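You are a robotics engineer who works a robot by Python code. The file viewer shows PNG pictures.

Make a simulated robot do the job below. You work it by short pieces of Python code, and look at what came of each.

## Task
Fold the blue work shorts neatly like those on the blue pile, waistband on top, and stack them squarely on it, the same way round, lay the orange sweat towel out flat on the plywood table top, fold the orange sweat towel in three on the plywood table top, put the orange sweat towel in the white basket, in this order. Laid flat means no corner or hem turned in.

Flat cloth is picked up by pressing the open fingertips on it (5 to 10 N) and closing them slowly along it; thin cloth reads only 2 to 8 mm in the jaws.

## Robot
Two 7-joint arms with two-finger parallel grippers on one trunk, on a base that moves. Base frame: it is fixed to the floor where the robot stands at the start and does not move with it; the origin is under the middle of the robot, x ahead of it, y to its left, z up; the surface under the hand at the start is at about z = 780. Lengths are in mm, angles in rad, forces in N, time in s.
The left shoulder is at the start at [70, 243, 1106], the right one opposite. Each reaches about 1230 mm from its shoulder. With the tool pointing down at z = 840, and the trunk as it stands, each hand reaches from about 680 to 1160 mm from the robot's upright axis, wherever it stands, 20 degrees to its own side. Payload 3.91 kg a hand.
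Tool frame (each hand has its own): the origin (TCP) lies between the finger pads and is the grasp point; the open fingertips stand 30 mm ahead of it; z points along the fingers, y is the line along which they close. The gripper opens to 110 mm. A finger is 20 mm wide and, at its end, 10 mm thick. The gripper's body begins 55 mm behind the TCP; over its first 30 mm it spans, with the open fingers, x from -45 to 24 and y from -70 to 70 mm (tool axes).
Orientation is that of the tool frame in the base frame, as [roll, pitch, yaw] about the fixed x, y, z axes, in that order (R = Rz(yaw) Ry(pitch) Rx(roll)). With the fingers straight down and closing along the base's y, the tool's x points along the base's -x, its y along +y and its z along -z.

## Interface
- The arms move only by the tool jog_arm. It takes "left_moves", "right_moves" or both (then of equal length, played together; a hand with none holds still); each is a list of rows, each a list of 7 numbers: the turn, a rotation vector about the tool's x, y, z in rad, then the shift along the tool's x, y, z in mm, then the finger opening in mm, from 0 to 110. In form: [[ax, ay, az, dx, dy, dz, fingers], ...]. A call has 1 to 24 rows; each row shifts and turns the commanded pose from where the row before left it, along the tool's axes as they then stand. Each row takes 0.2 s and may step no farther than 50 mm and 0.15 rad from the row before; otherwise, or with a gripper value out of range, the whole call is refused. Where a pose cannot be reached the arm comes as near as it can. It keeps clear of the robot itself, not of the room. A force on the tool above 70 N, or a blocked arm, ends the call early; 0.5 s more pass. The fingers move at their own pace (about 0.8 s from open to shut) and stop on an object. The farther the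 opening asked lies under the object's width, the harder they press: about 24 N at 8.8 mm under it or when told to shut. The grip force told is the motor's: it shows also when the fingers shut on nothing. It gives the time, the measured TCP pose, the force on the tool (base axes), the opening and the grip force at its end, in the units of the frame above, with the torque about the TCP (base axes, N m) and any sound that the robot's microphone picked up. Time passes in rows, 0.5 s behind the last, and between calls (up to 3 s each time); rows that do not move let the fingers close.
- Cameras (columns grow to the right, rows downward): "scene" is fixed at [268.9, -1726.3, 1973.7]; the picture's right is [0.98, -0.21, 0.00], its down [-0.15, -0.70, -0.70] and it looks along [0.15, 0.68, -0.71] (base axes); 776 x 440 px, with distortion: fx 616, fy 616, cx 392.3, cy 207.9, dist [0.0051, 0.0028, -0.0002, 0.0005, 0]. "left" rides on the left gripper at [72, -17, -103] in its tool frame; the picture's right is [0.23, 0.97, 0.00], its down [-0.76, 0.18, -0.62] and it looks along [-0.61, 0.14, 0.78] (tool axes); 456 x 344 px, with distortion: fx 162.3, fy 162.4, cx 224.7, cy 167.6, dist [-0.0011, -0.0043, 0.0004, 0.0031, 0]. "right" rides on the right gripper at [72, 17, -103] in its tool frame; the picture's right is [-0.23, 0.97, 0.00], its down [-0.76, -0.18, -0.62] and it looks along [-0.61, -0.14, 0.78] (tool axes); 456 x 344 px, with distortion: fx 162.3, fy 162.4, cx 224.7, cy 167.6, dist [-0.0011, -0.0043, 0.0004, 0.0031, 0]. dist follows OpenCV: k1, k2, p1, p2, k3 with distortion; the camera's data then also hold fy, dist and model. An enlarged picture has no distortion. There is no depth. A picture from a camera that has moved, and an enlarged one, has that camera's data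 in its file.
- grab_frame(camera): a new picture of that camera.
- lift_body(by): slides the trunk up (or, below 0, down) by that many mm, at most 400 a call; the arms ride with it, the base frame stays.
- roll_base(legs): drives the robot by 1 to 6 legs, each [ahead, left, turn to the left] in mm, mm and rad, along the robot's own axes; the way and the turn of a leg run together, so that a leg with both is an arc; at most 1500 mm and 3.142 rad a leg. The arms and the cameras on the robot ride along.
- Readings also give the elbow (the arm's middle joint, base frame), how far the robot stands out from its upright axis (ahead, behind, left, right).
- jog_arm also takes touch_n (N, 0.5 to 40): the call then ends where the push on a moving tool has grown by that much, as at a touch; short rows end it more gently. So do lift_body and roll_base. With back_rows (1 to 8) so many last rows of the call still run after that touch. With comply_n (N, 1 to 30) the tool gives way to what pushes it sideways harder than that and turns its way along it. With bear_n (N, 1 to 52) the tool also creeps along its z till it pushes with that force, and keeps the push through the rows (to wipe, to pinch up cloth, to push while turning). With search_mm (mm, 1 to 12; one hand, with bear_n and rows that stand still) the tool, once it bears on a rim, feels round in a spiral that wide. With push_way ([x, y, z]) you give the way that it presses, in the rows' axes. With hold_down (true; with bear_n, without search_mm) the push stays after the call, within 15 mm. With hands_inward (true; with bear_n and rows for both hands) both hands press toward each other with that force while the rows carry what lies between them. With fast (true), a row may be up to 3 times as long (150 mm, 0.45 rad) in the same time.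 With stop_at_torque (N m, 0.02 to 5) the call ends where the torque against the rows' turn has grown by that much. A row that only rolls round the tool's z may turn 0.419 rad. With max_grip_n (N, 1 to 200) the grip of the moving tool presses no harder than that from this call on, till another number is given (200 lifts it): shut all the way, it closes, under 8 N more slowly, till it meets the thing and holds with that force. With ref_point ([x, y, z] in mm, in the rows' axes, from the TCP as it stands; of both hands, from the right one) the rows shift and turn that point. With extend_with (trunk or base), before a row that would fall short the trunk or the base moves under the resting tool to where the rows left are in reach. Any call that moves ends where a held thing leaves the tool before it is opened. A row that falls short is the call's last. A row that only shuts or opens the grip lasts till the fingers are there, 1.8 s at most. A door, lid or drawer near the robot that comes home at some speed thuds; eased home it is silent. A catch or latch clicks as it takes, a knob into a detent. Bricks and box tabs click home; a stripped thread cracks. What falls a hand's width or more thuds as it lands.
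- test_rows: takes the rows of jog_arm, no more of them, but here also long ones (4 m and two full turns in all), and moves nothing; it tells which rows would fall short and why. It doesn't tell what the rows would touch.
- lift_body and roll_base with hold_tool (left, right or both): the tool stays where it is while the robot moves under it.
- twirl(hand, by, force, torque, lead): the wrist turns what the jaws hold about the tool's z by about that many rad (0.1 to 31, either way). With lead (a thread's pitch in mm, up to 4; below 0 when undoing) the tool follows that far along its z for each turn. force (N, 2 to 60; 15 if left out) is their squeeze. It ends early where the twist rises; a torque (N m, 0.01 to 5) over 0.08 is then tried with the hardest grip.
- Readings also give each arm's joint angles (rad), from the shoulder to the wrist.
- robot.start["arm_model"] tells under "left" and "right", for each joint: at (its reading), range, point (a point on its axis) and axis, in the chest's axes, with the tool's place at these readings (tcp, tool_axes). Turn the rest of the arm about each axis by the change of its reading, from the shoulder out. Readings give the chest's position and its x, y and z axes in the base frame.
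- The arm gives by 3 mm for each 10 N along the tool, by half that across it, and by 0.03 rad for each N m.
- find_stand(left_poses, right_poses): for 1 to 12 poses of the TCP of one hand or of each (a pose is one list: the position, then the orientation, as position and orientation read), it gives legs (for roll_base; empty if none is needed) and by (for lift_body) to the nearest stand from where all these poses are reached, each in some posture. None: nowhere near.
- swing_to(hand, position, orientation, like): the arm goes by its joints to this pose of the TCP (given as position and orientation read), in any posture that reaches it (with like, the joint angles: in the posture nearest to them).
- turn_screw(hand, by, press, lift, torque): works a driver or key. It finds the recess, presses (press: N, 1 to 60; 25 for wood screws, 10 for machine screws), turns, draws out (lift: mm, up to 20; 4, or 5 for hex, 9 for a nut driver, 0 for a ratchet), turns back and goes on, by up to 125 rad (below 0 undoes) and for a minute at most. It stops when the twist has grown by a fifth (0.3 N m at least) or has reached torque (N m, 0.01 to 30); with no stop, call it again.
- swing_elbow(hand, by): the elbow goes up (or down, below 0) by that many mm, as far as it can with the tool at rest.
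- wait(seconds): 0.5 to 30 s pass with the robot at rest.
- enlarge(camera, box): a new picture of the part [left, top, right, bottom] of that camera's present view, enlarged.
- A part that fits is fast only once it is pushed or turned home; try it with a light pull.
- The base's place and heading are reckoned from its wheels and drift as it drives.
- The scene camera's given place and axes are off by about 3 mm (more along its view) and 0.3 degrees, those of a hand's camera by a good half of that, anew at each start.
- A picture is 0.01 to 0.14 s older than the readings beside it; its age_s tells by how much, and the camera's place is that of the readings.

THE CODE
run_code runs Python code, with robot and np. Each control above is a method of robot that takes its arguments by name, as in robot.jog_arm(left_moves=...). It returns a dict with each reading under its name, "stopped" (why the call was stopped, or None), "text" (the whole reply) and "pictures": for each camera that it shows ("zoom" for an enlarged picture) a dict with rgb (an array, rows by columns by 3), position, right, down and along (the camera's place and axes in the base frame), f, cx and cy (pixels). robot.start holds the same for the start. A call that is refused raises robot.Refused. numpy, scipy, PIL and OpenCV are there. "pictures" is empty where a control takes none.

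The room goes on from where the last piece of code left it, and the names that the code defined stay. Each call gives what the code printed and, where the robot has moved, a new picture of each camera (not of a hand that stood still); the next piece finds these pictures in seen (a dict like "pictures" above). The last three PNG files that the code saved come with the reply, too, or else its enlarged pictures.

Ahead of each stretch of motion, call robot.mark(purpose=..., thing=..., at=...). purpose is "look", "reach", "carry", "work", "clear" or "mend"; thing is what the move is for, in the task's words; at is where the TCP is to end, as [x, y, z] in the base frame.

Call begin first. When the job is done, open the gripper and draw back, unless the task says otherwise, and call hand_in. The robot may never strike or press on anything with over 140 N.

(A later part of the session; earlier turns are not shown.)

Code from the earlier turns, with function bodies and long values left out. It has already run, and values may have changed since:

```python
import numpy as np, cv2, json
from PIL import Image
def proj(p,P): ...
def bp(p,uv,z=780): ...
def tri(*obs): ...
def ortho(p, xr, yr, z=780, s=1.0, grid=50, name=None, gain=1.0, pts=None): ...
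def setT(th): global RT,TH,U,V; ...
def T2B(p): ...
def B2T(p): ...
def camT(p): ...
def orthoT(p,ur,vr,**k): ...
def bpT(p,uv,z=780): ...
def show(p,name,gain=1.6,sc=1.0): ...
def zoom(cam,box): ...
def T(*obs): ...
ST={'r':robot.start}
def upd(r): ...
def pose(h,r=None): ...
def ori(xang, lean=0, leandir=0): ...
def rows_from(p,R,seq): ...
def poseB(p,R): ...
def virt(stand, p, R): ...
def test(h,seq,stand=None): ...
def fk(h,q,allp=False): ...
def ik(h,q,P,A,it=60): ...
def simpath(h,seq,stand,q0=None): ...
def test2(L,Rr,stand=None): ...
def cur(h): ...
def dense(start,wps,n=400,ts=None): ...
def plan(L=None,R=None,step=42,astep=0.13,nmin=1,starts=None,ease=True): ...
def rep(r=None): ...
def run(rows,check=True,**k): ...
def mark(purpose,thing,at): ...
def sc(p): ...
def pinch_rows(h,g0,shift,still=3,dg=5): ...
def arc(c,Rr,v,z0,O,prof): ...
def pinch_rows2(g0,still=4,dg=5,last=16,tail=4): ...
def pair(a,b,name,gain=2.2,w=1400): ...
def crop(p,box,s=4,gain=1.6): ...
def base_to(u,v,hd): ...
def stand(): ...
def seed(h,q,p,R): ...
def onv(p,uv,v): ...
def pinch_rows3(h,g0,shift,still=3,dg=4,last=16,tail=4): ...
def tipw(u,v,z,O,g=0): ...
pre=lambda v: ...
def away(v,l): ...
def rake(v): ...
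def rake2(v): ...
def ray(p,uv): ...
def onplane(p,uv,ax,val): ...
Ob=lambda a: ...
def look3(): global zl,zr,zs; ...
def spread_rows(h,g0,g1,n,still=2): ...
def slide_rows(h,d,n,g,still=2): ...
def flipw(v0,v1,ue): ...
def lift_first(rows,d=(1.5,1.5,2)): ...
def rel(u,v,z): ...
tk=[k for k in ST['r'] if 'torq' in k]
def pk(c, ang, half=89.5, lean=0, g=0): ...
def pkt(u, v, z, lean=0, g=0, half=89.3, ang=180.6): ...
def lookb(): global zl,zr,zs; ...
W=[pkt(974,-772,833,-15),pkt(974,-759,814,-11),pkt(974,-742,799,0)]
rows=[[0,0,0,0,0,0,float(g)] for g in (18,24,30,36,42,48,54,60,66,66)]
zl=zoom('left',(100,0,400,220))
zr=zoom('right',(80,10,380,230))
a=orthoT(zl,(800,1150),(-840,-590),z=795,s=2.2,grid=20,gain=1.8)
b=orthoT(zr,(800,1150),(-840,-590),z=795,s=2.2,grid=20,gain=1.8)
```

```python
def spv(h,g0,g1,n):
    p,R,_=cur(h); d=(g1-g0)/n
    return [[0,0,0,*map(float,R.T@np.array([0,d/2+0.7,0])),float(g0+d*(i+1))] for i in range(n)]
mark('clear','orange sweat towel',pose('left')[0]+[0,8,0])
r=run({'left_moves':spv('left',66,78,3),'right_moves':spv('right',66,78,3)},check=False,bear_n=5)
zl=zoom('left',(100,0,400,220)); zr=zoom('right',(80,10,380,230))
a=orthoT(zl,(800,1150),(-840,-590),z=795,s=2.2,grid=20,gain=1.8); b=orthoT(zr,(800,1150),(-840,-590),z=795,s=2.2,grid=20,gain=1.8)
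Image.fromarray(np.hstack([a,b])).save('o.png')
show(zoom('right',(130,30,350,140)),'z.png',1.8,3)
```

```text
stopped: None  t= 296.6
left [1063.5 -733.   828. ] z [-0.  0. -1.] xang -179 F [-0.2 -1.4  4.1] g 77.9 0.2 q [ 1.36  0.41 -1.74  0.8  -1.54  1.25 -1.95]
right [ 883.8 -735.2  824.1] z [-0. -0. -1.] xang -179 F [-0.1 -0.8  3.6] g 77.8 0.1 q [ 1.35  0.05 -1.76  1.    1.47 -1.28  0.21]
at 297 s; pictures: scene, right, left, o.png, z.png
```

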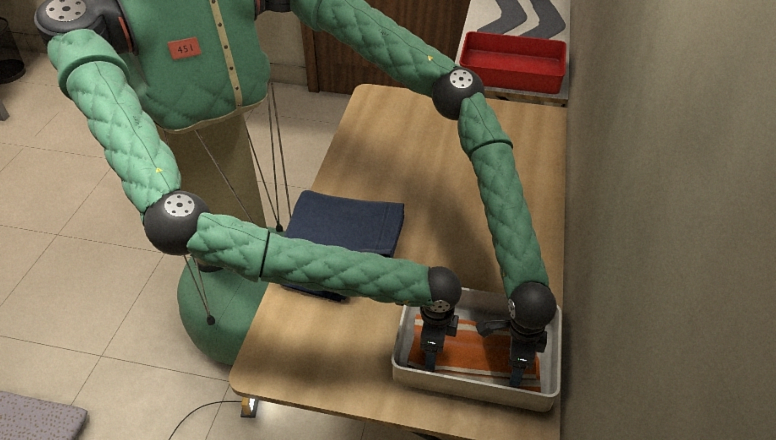

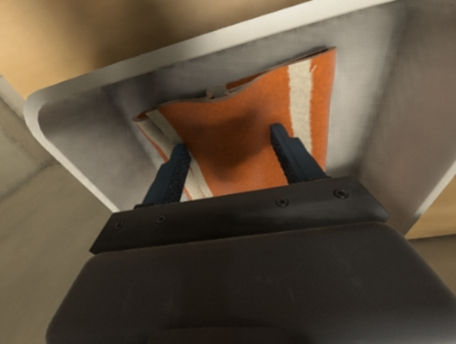

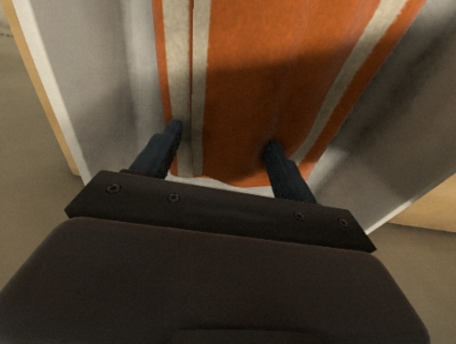

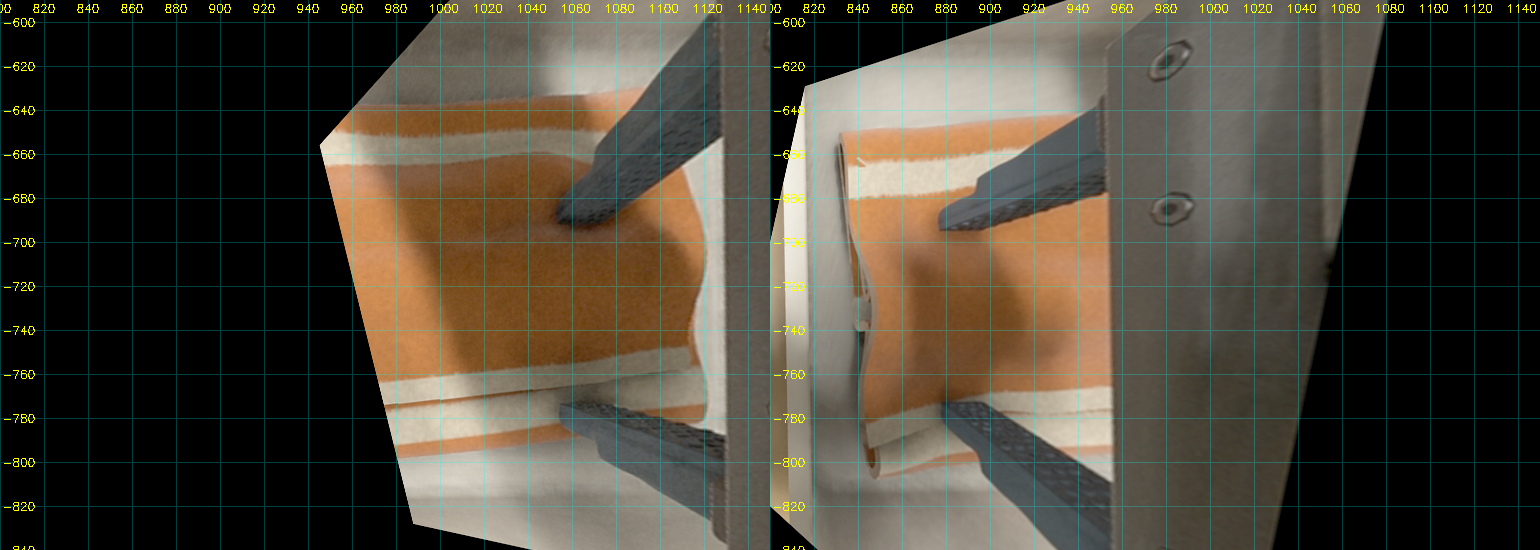

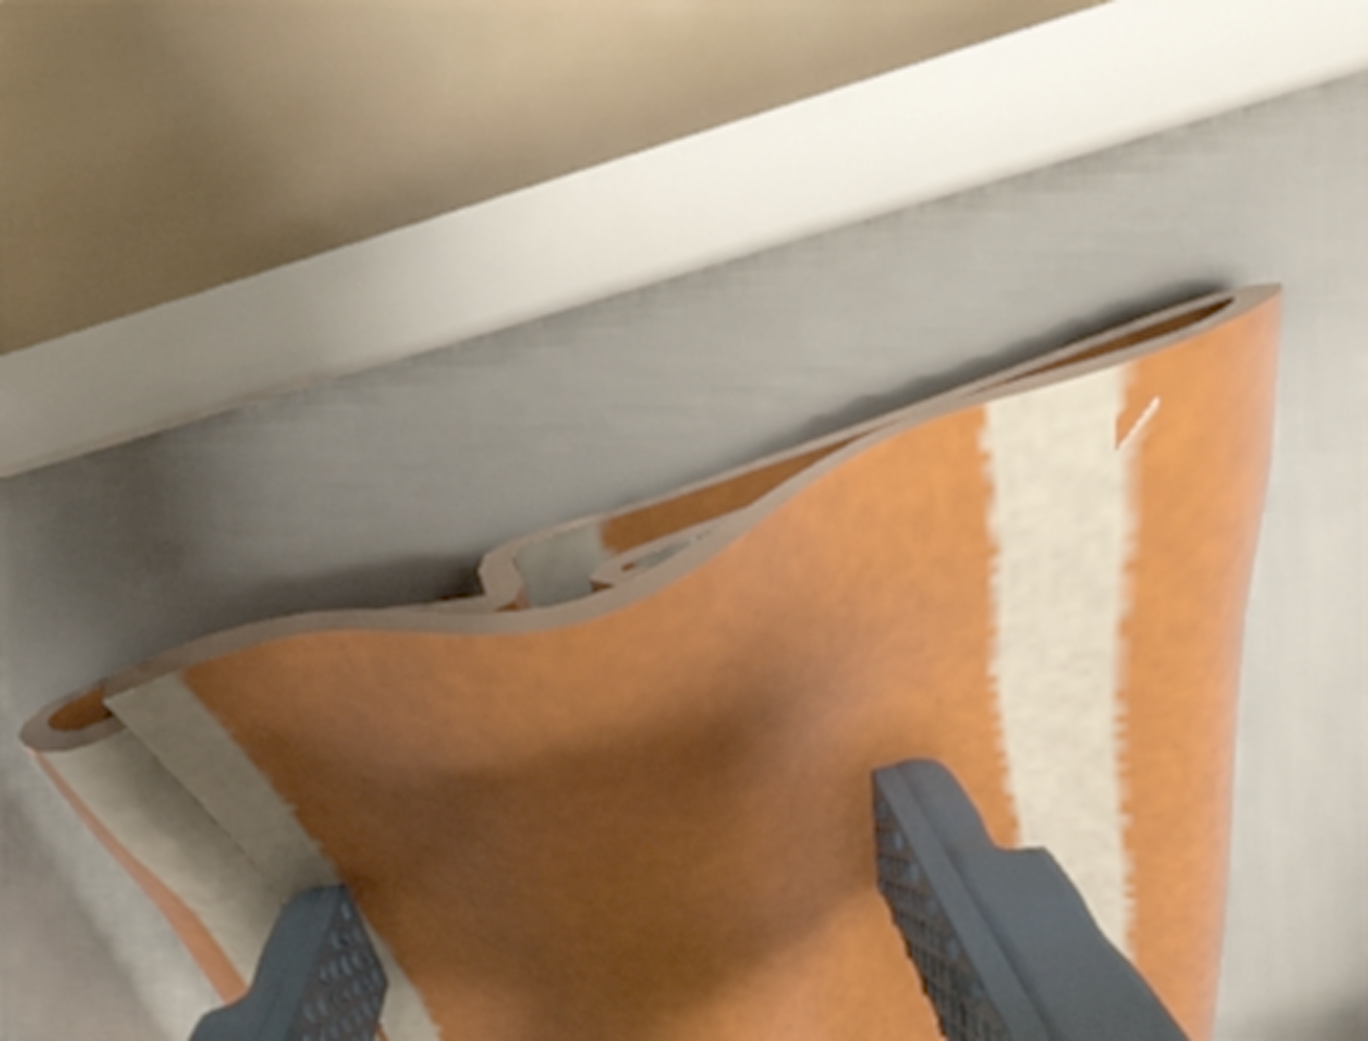

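```python
W=[pkt(974,-733,830,0,78),pkt(966,-728,905,0,78)]
mark('clear','orange sweat towel',W[-1][0][0])
r=run(plan([w[0] for w in W],[w[1] for w in W],step=26))
zs=zoom('scene',(380,240,580,420)); show(zs,'zs.png',1.3,1.5)
zl=zoom('left',(100,0,380,220)); zr=zoom('right',(100,20,380,240))
pair(zl,zr,'p.png',gain=1.8,w=1600)
a=orthoT(zl,(800,1150),(-840,-590),z=797,s=2.2,grid=20,gain=1.8); b=orthoT(zr,(800,1150),(-840,-590),z=797,s=2.2,grid=20,gain=1.8)
Image.fromarray(np.hstack([a,b])).save('o.png')
```

```text
stopped: None  t= 298.3
left [1055.5 -725.9  933. ] z [-0.   -0.01 -1.  ] xang -180 F [ 0.1 -0.1  0.1] g 78.1 0.1 q [ 1.47  0.5  -1.72  0.99 -1.54  1.35 -1.87]
right [ 876.5 -728.9  934.1] z [ 0. -0. -1.] xang -179 F [-0.3  0.3  0.3] g 77.9 0.0 q [ 1.45  0.12 -1.7   1.16  1.51 -1.38  0.28]
at 298 s; pictures: scene, right, left, zs.png, p.png, o.png
```

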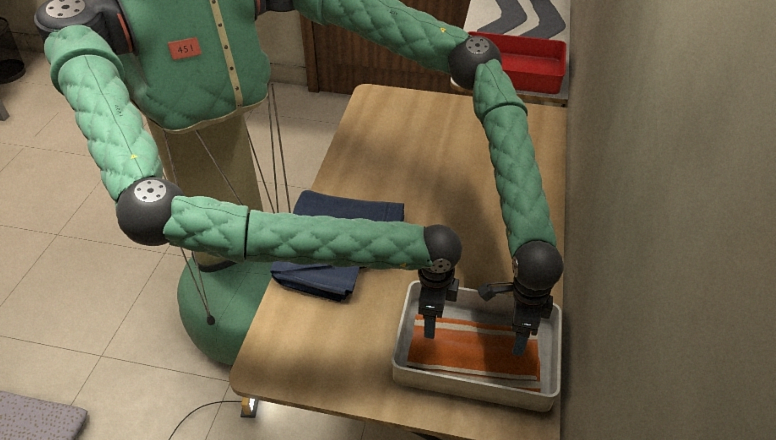

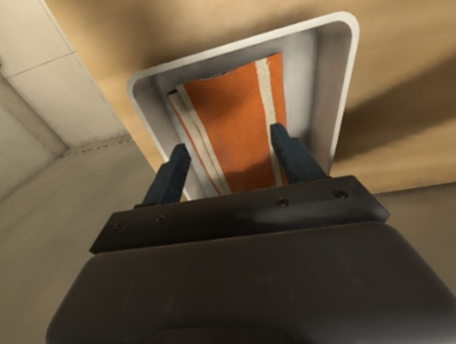

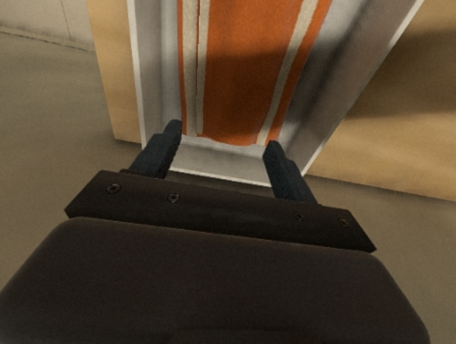

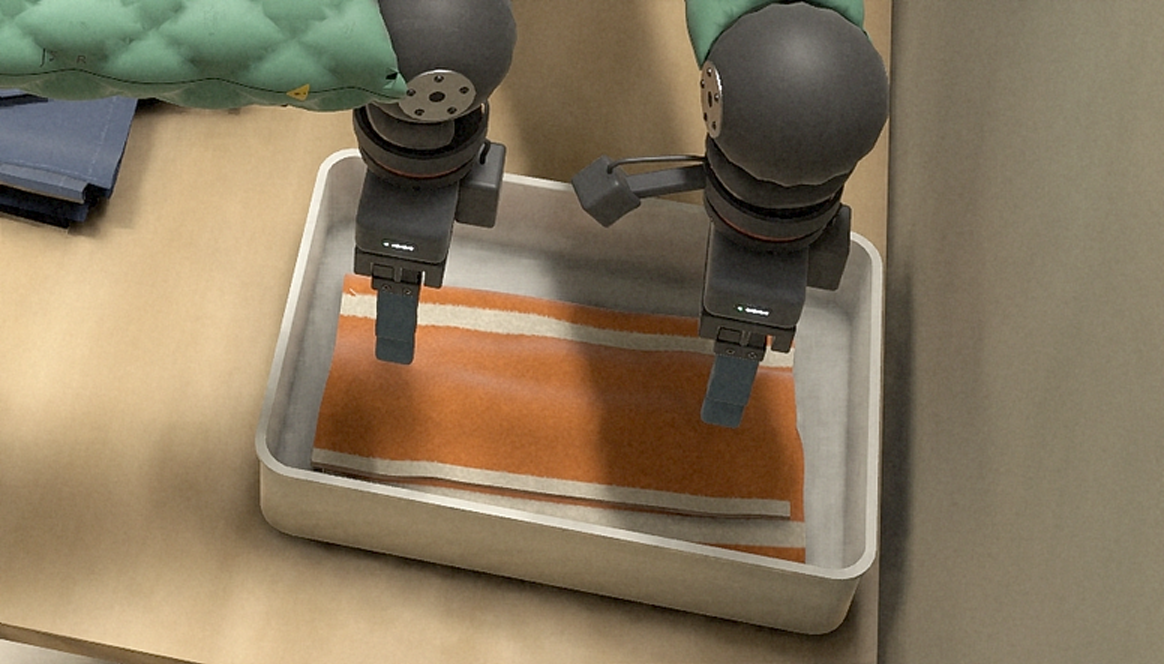

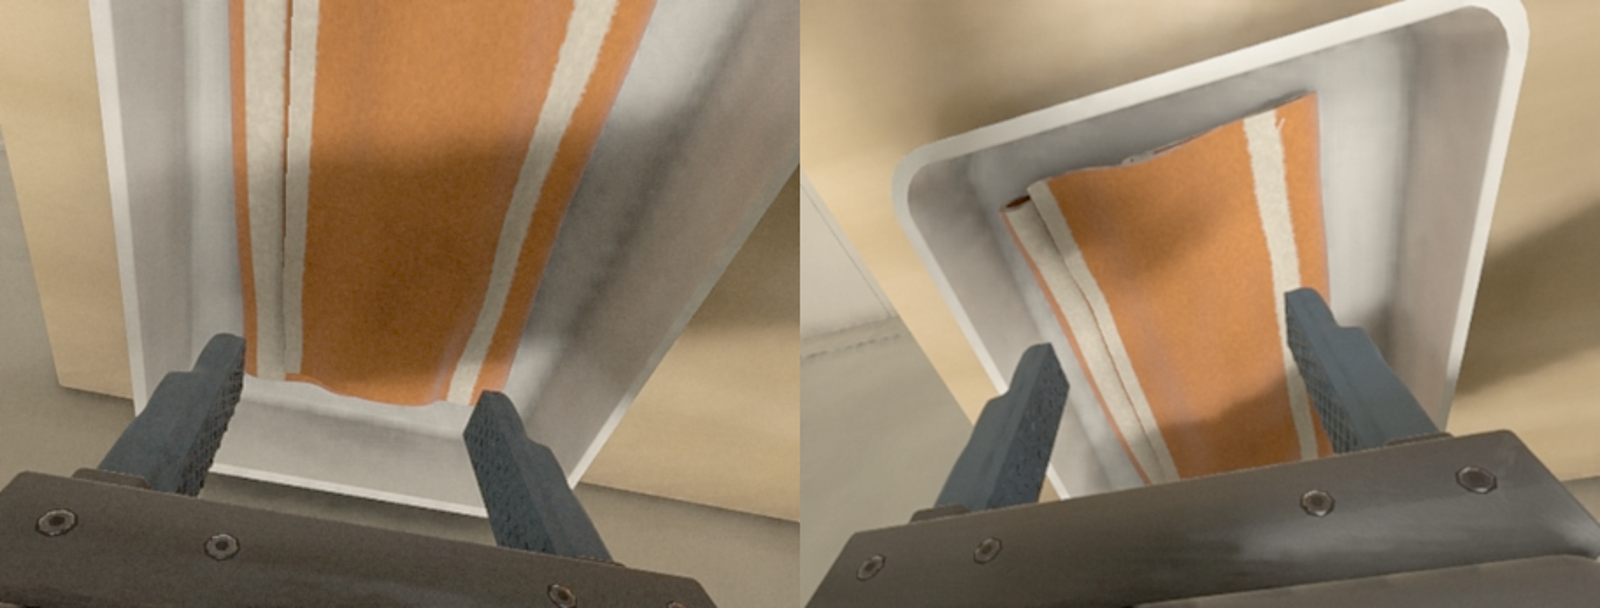

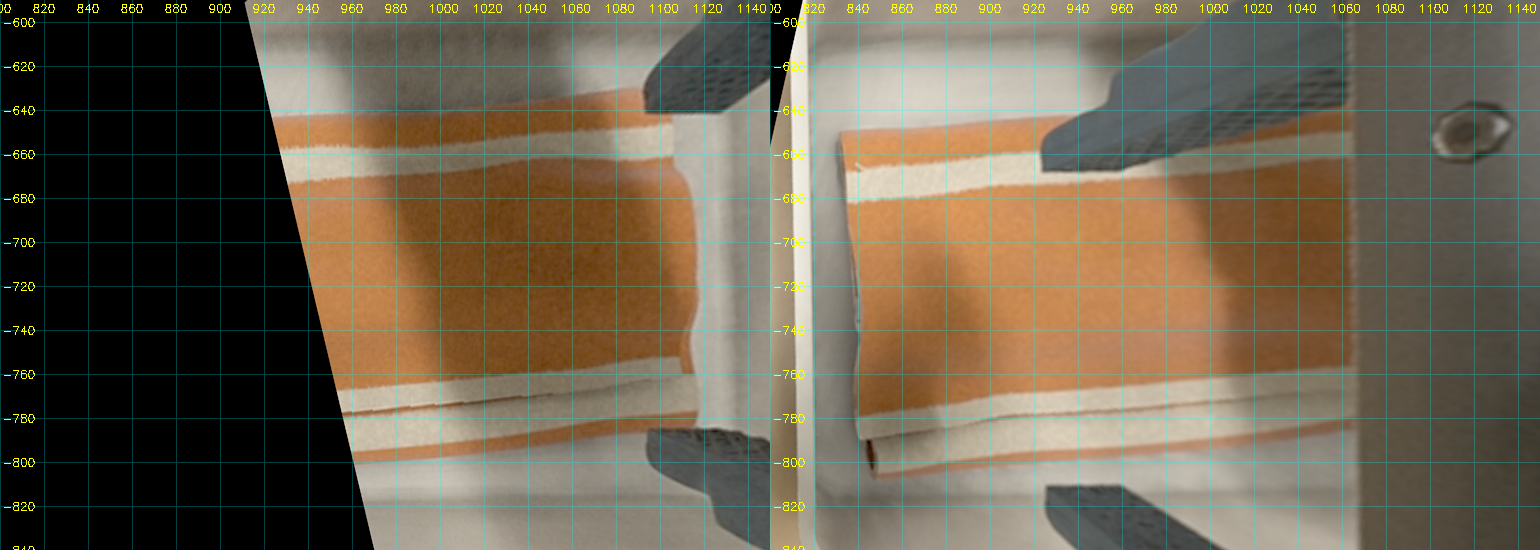

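```python
L=[((1030,-700,1000),ori(183),85),((930,-590,1070),ori(195),90)]
Rr=[((845,-728,1000),ori(183),85),((700,-715,1070),ori(195),90)]
mark('clear','orange sweat towel',L[-1][0])
r=run(plan(L,Rr,step=36))
zs=zoom('scene',(380,260,580,425)); show(zs,'zs.png',1.3,1.5)
z2=zoom('scene',(250,170,430,320)); show(z2,'z2.png',1.6,1.5)
S=robot.grab_frame(camera='scene')['pictures']['scene']
orthoT(sc(S),(400,1200),(-950,-250),z=845,s=1.4,grid=50,gain=1.5,name='o.png');
```

```text
stopped: None  t= 300.4
left [ 929.  -590.  1070.8] z [ 0.   -0.01 -1.  ] xang -165 F [ 0.6  0.4 -0.5] g 90.0 0.1 q [ 1.64  0.84 -1.72  1.67 -1.55  1.45 -1.28]
right [ 700.1 -715.3 1070.6] z [ 0.  0. -1.] xang -165 F [0.1 0.1 0.3] g 89.5 0.1 q [ 1.59  0.44 -1.66  1.74  1.57 -1.48  0.27]
at 300 s; pictures: scene, right, left, zs.png, z2.png, o.png
```

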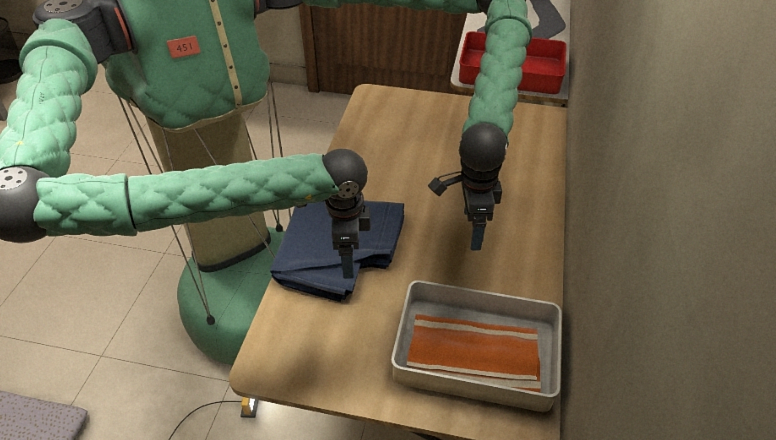

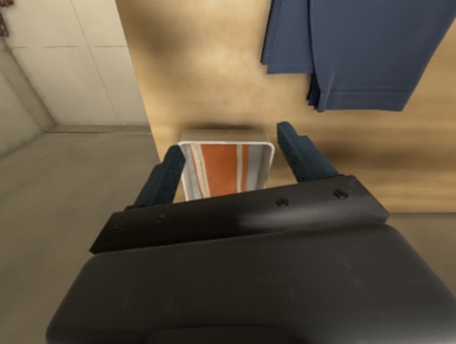

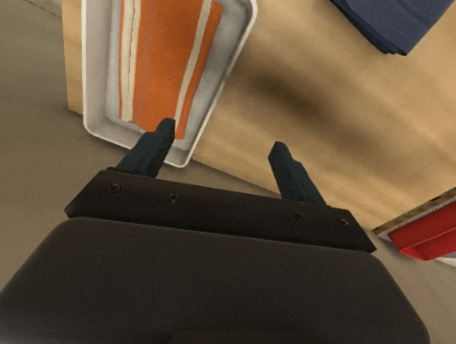

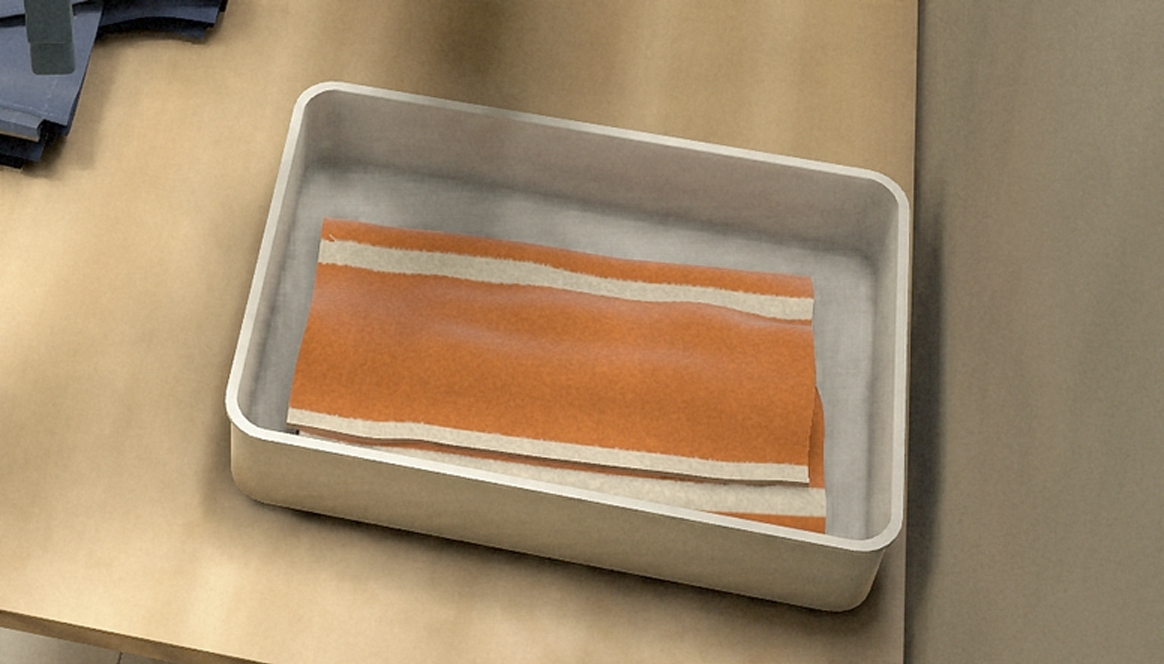

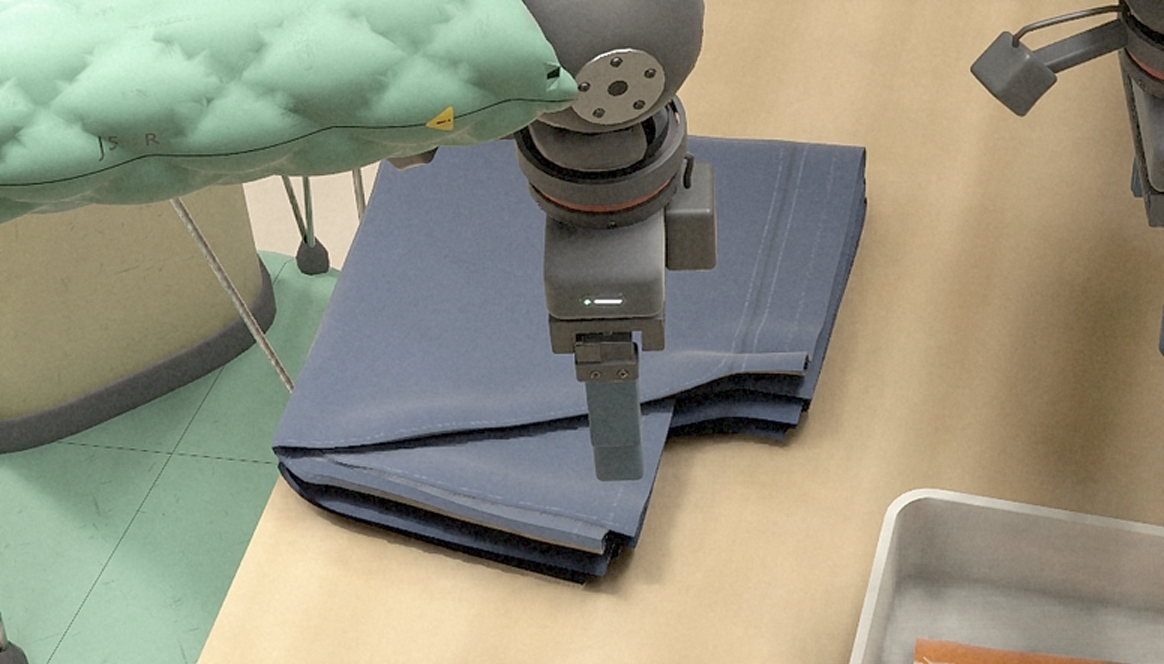

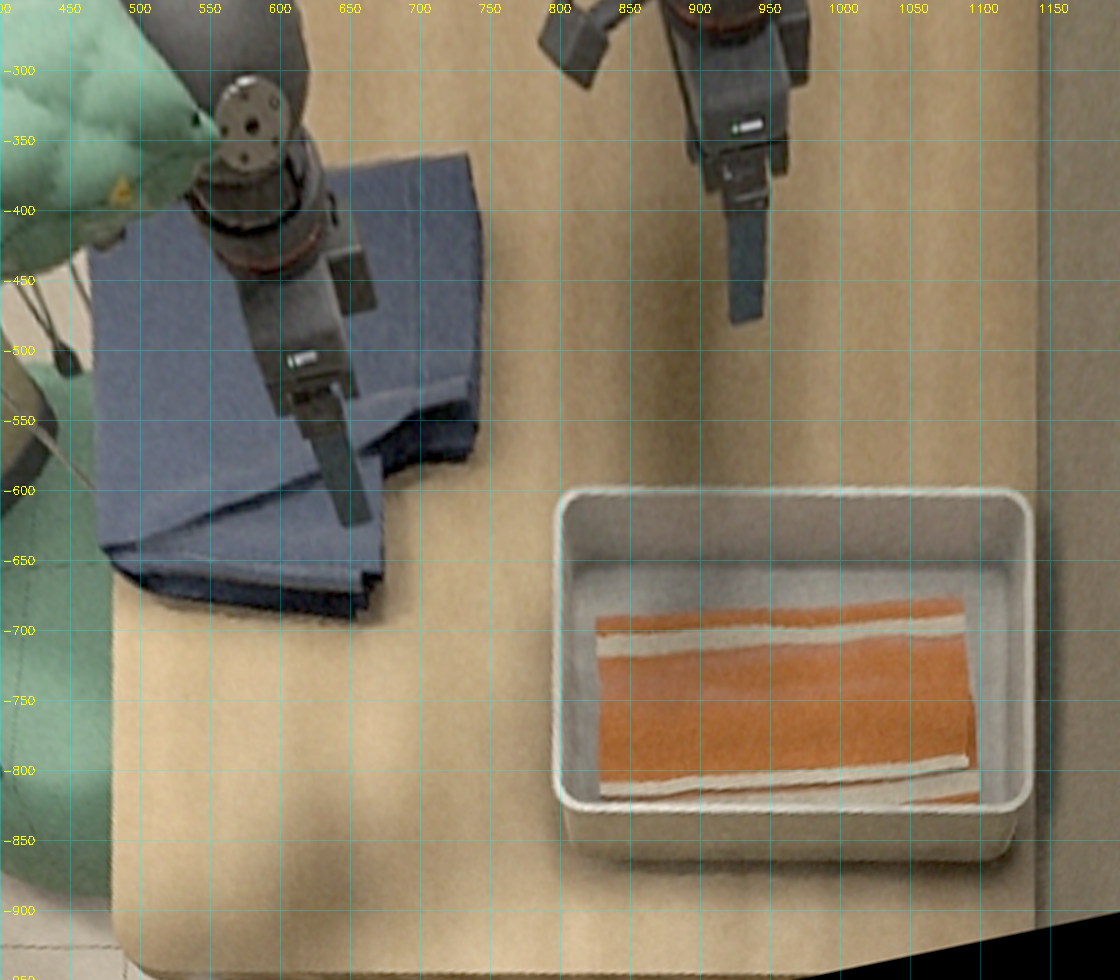

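Request:
hand_in()

```text
Handed in.
```

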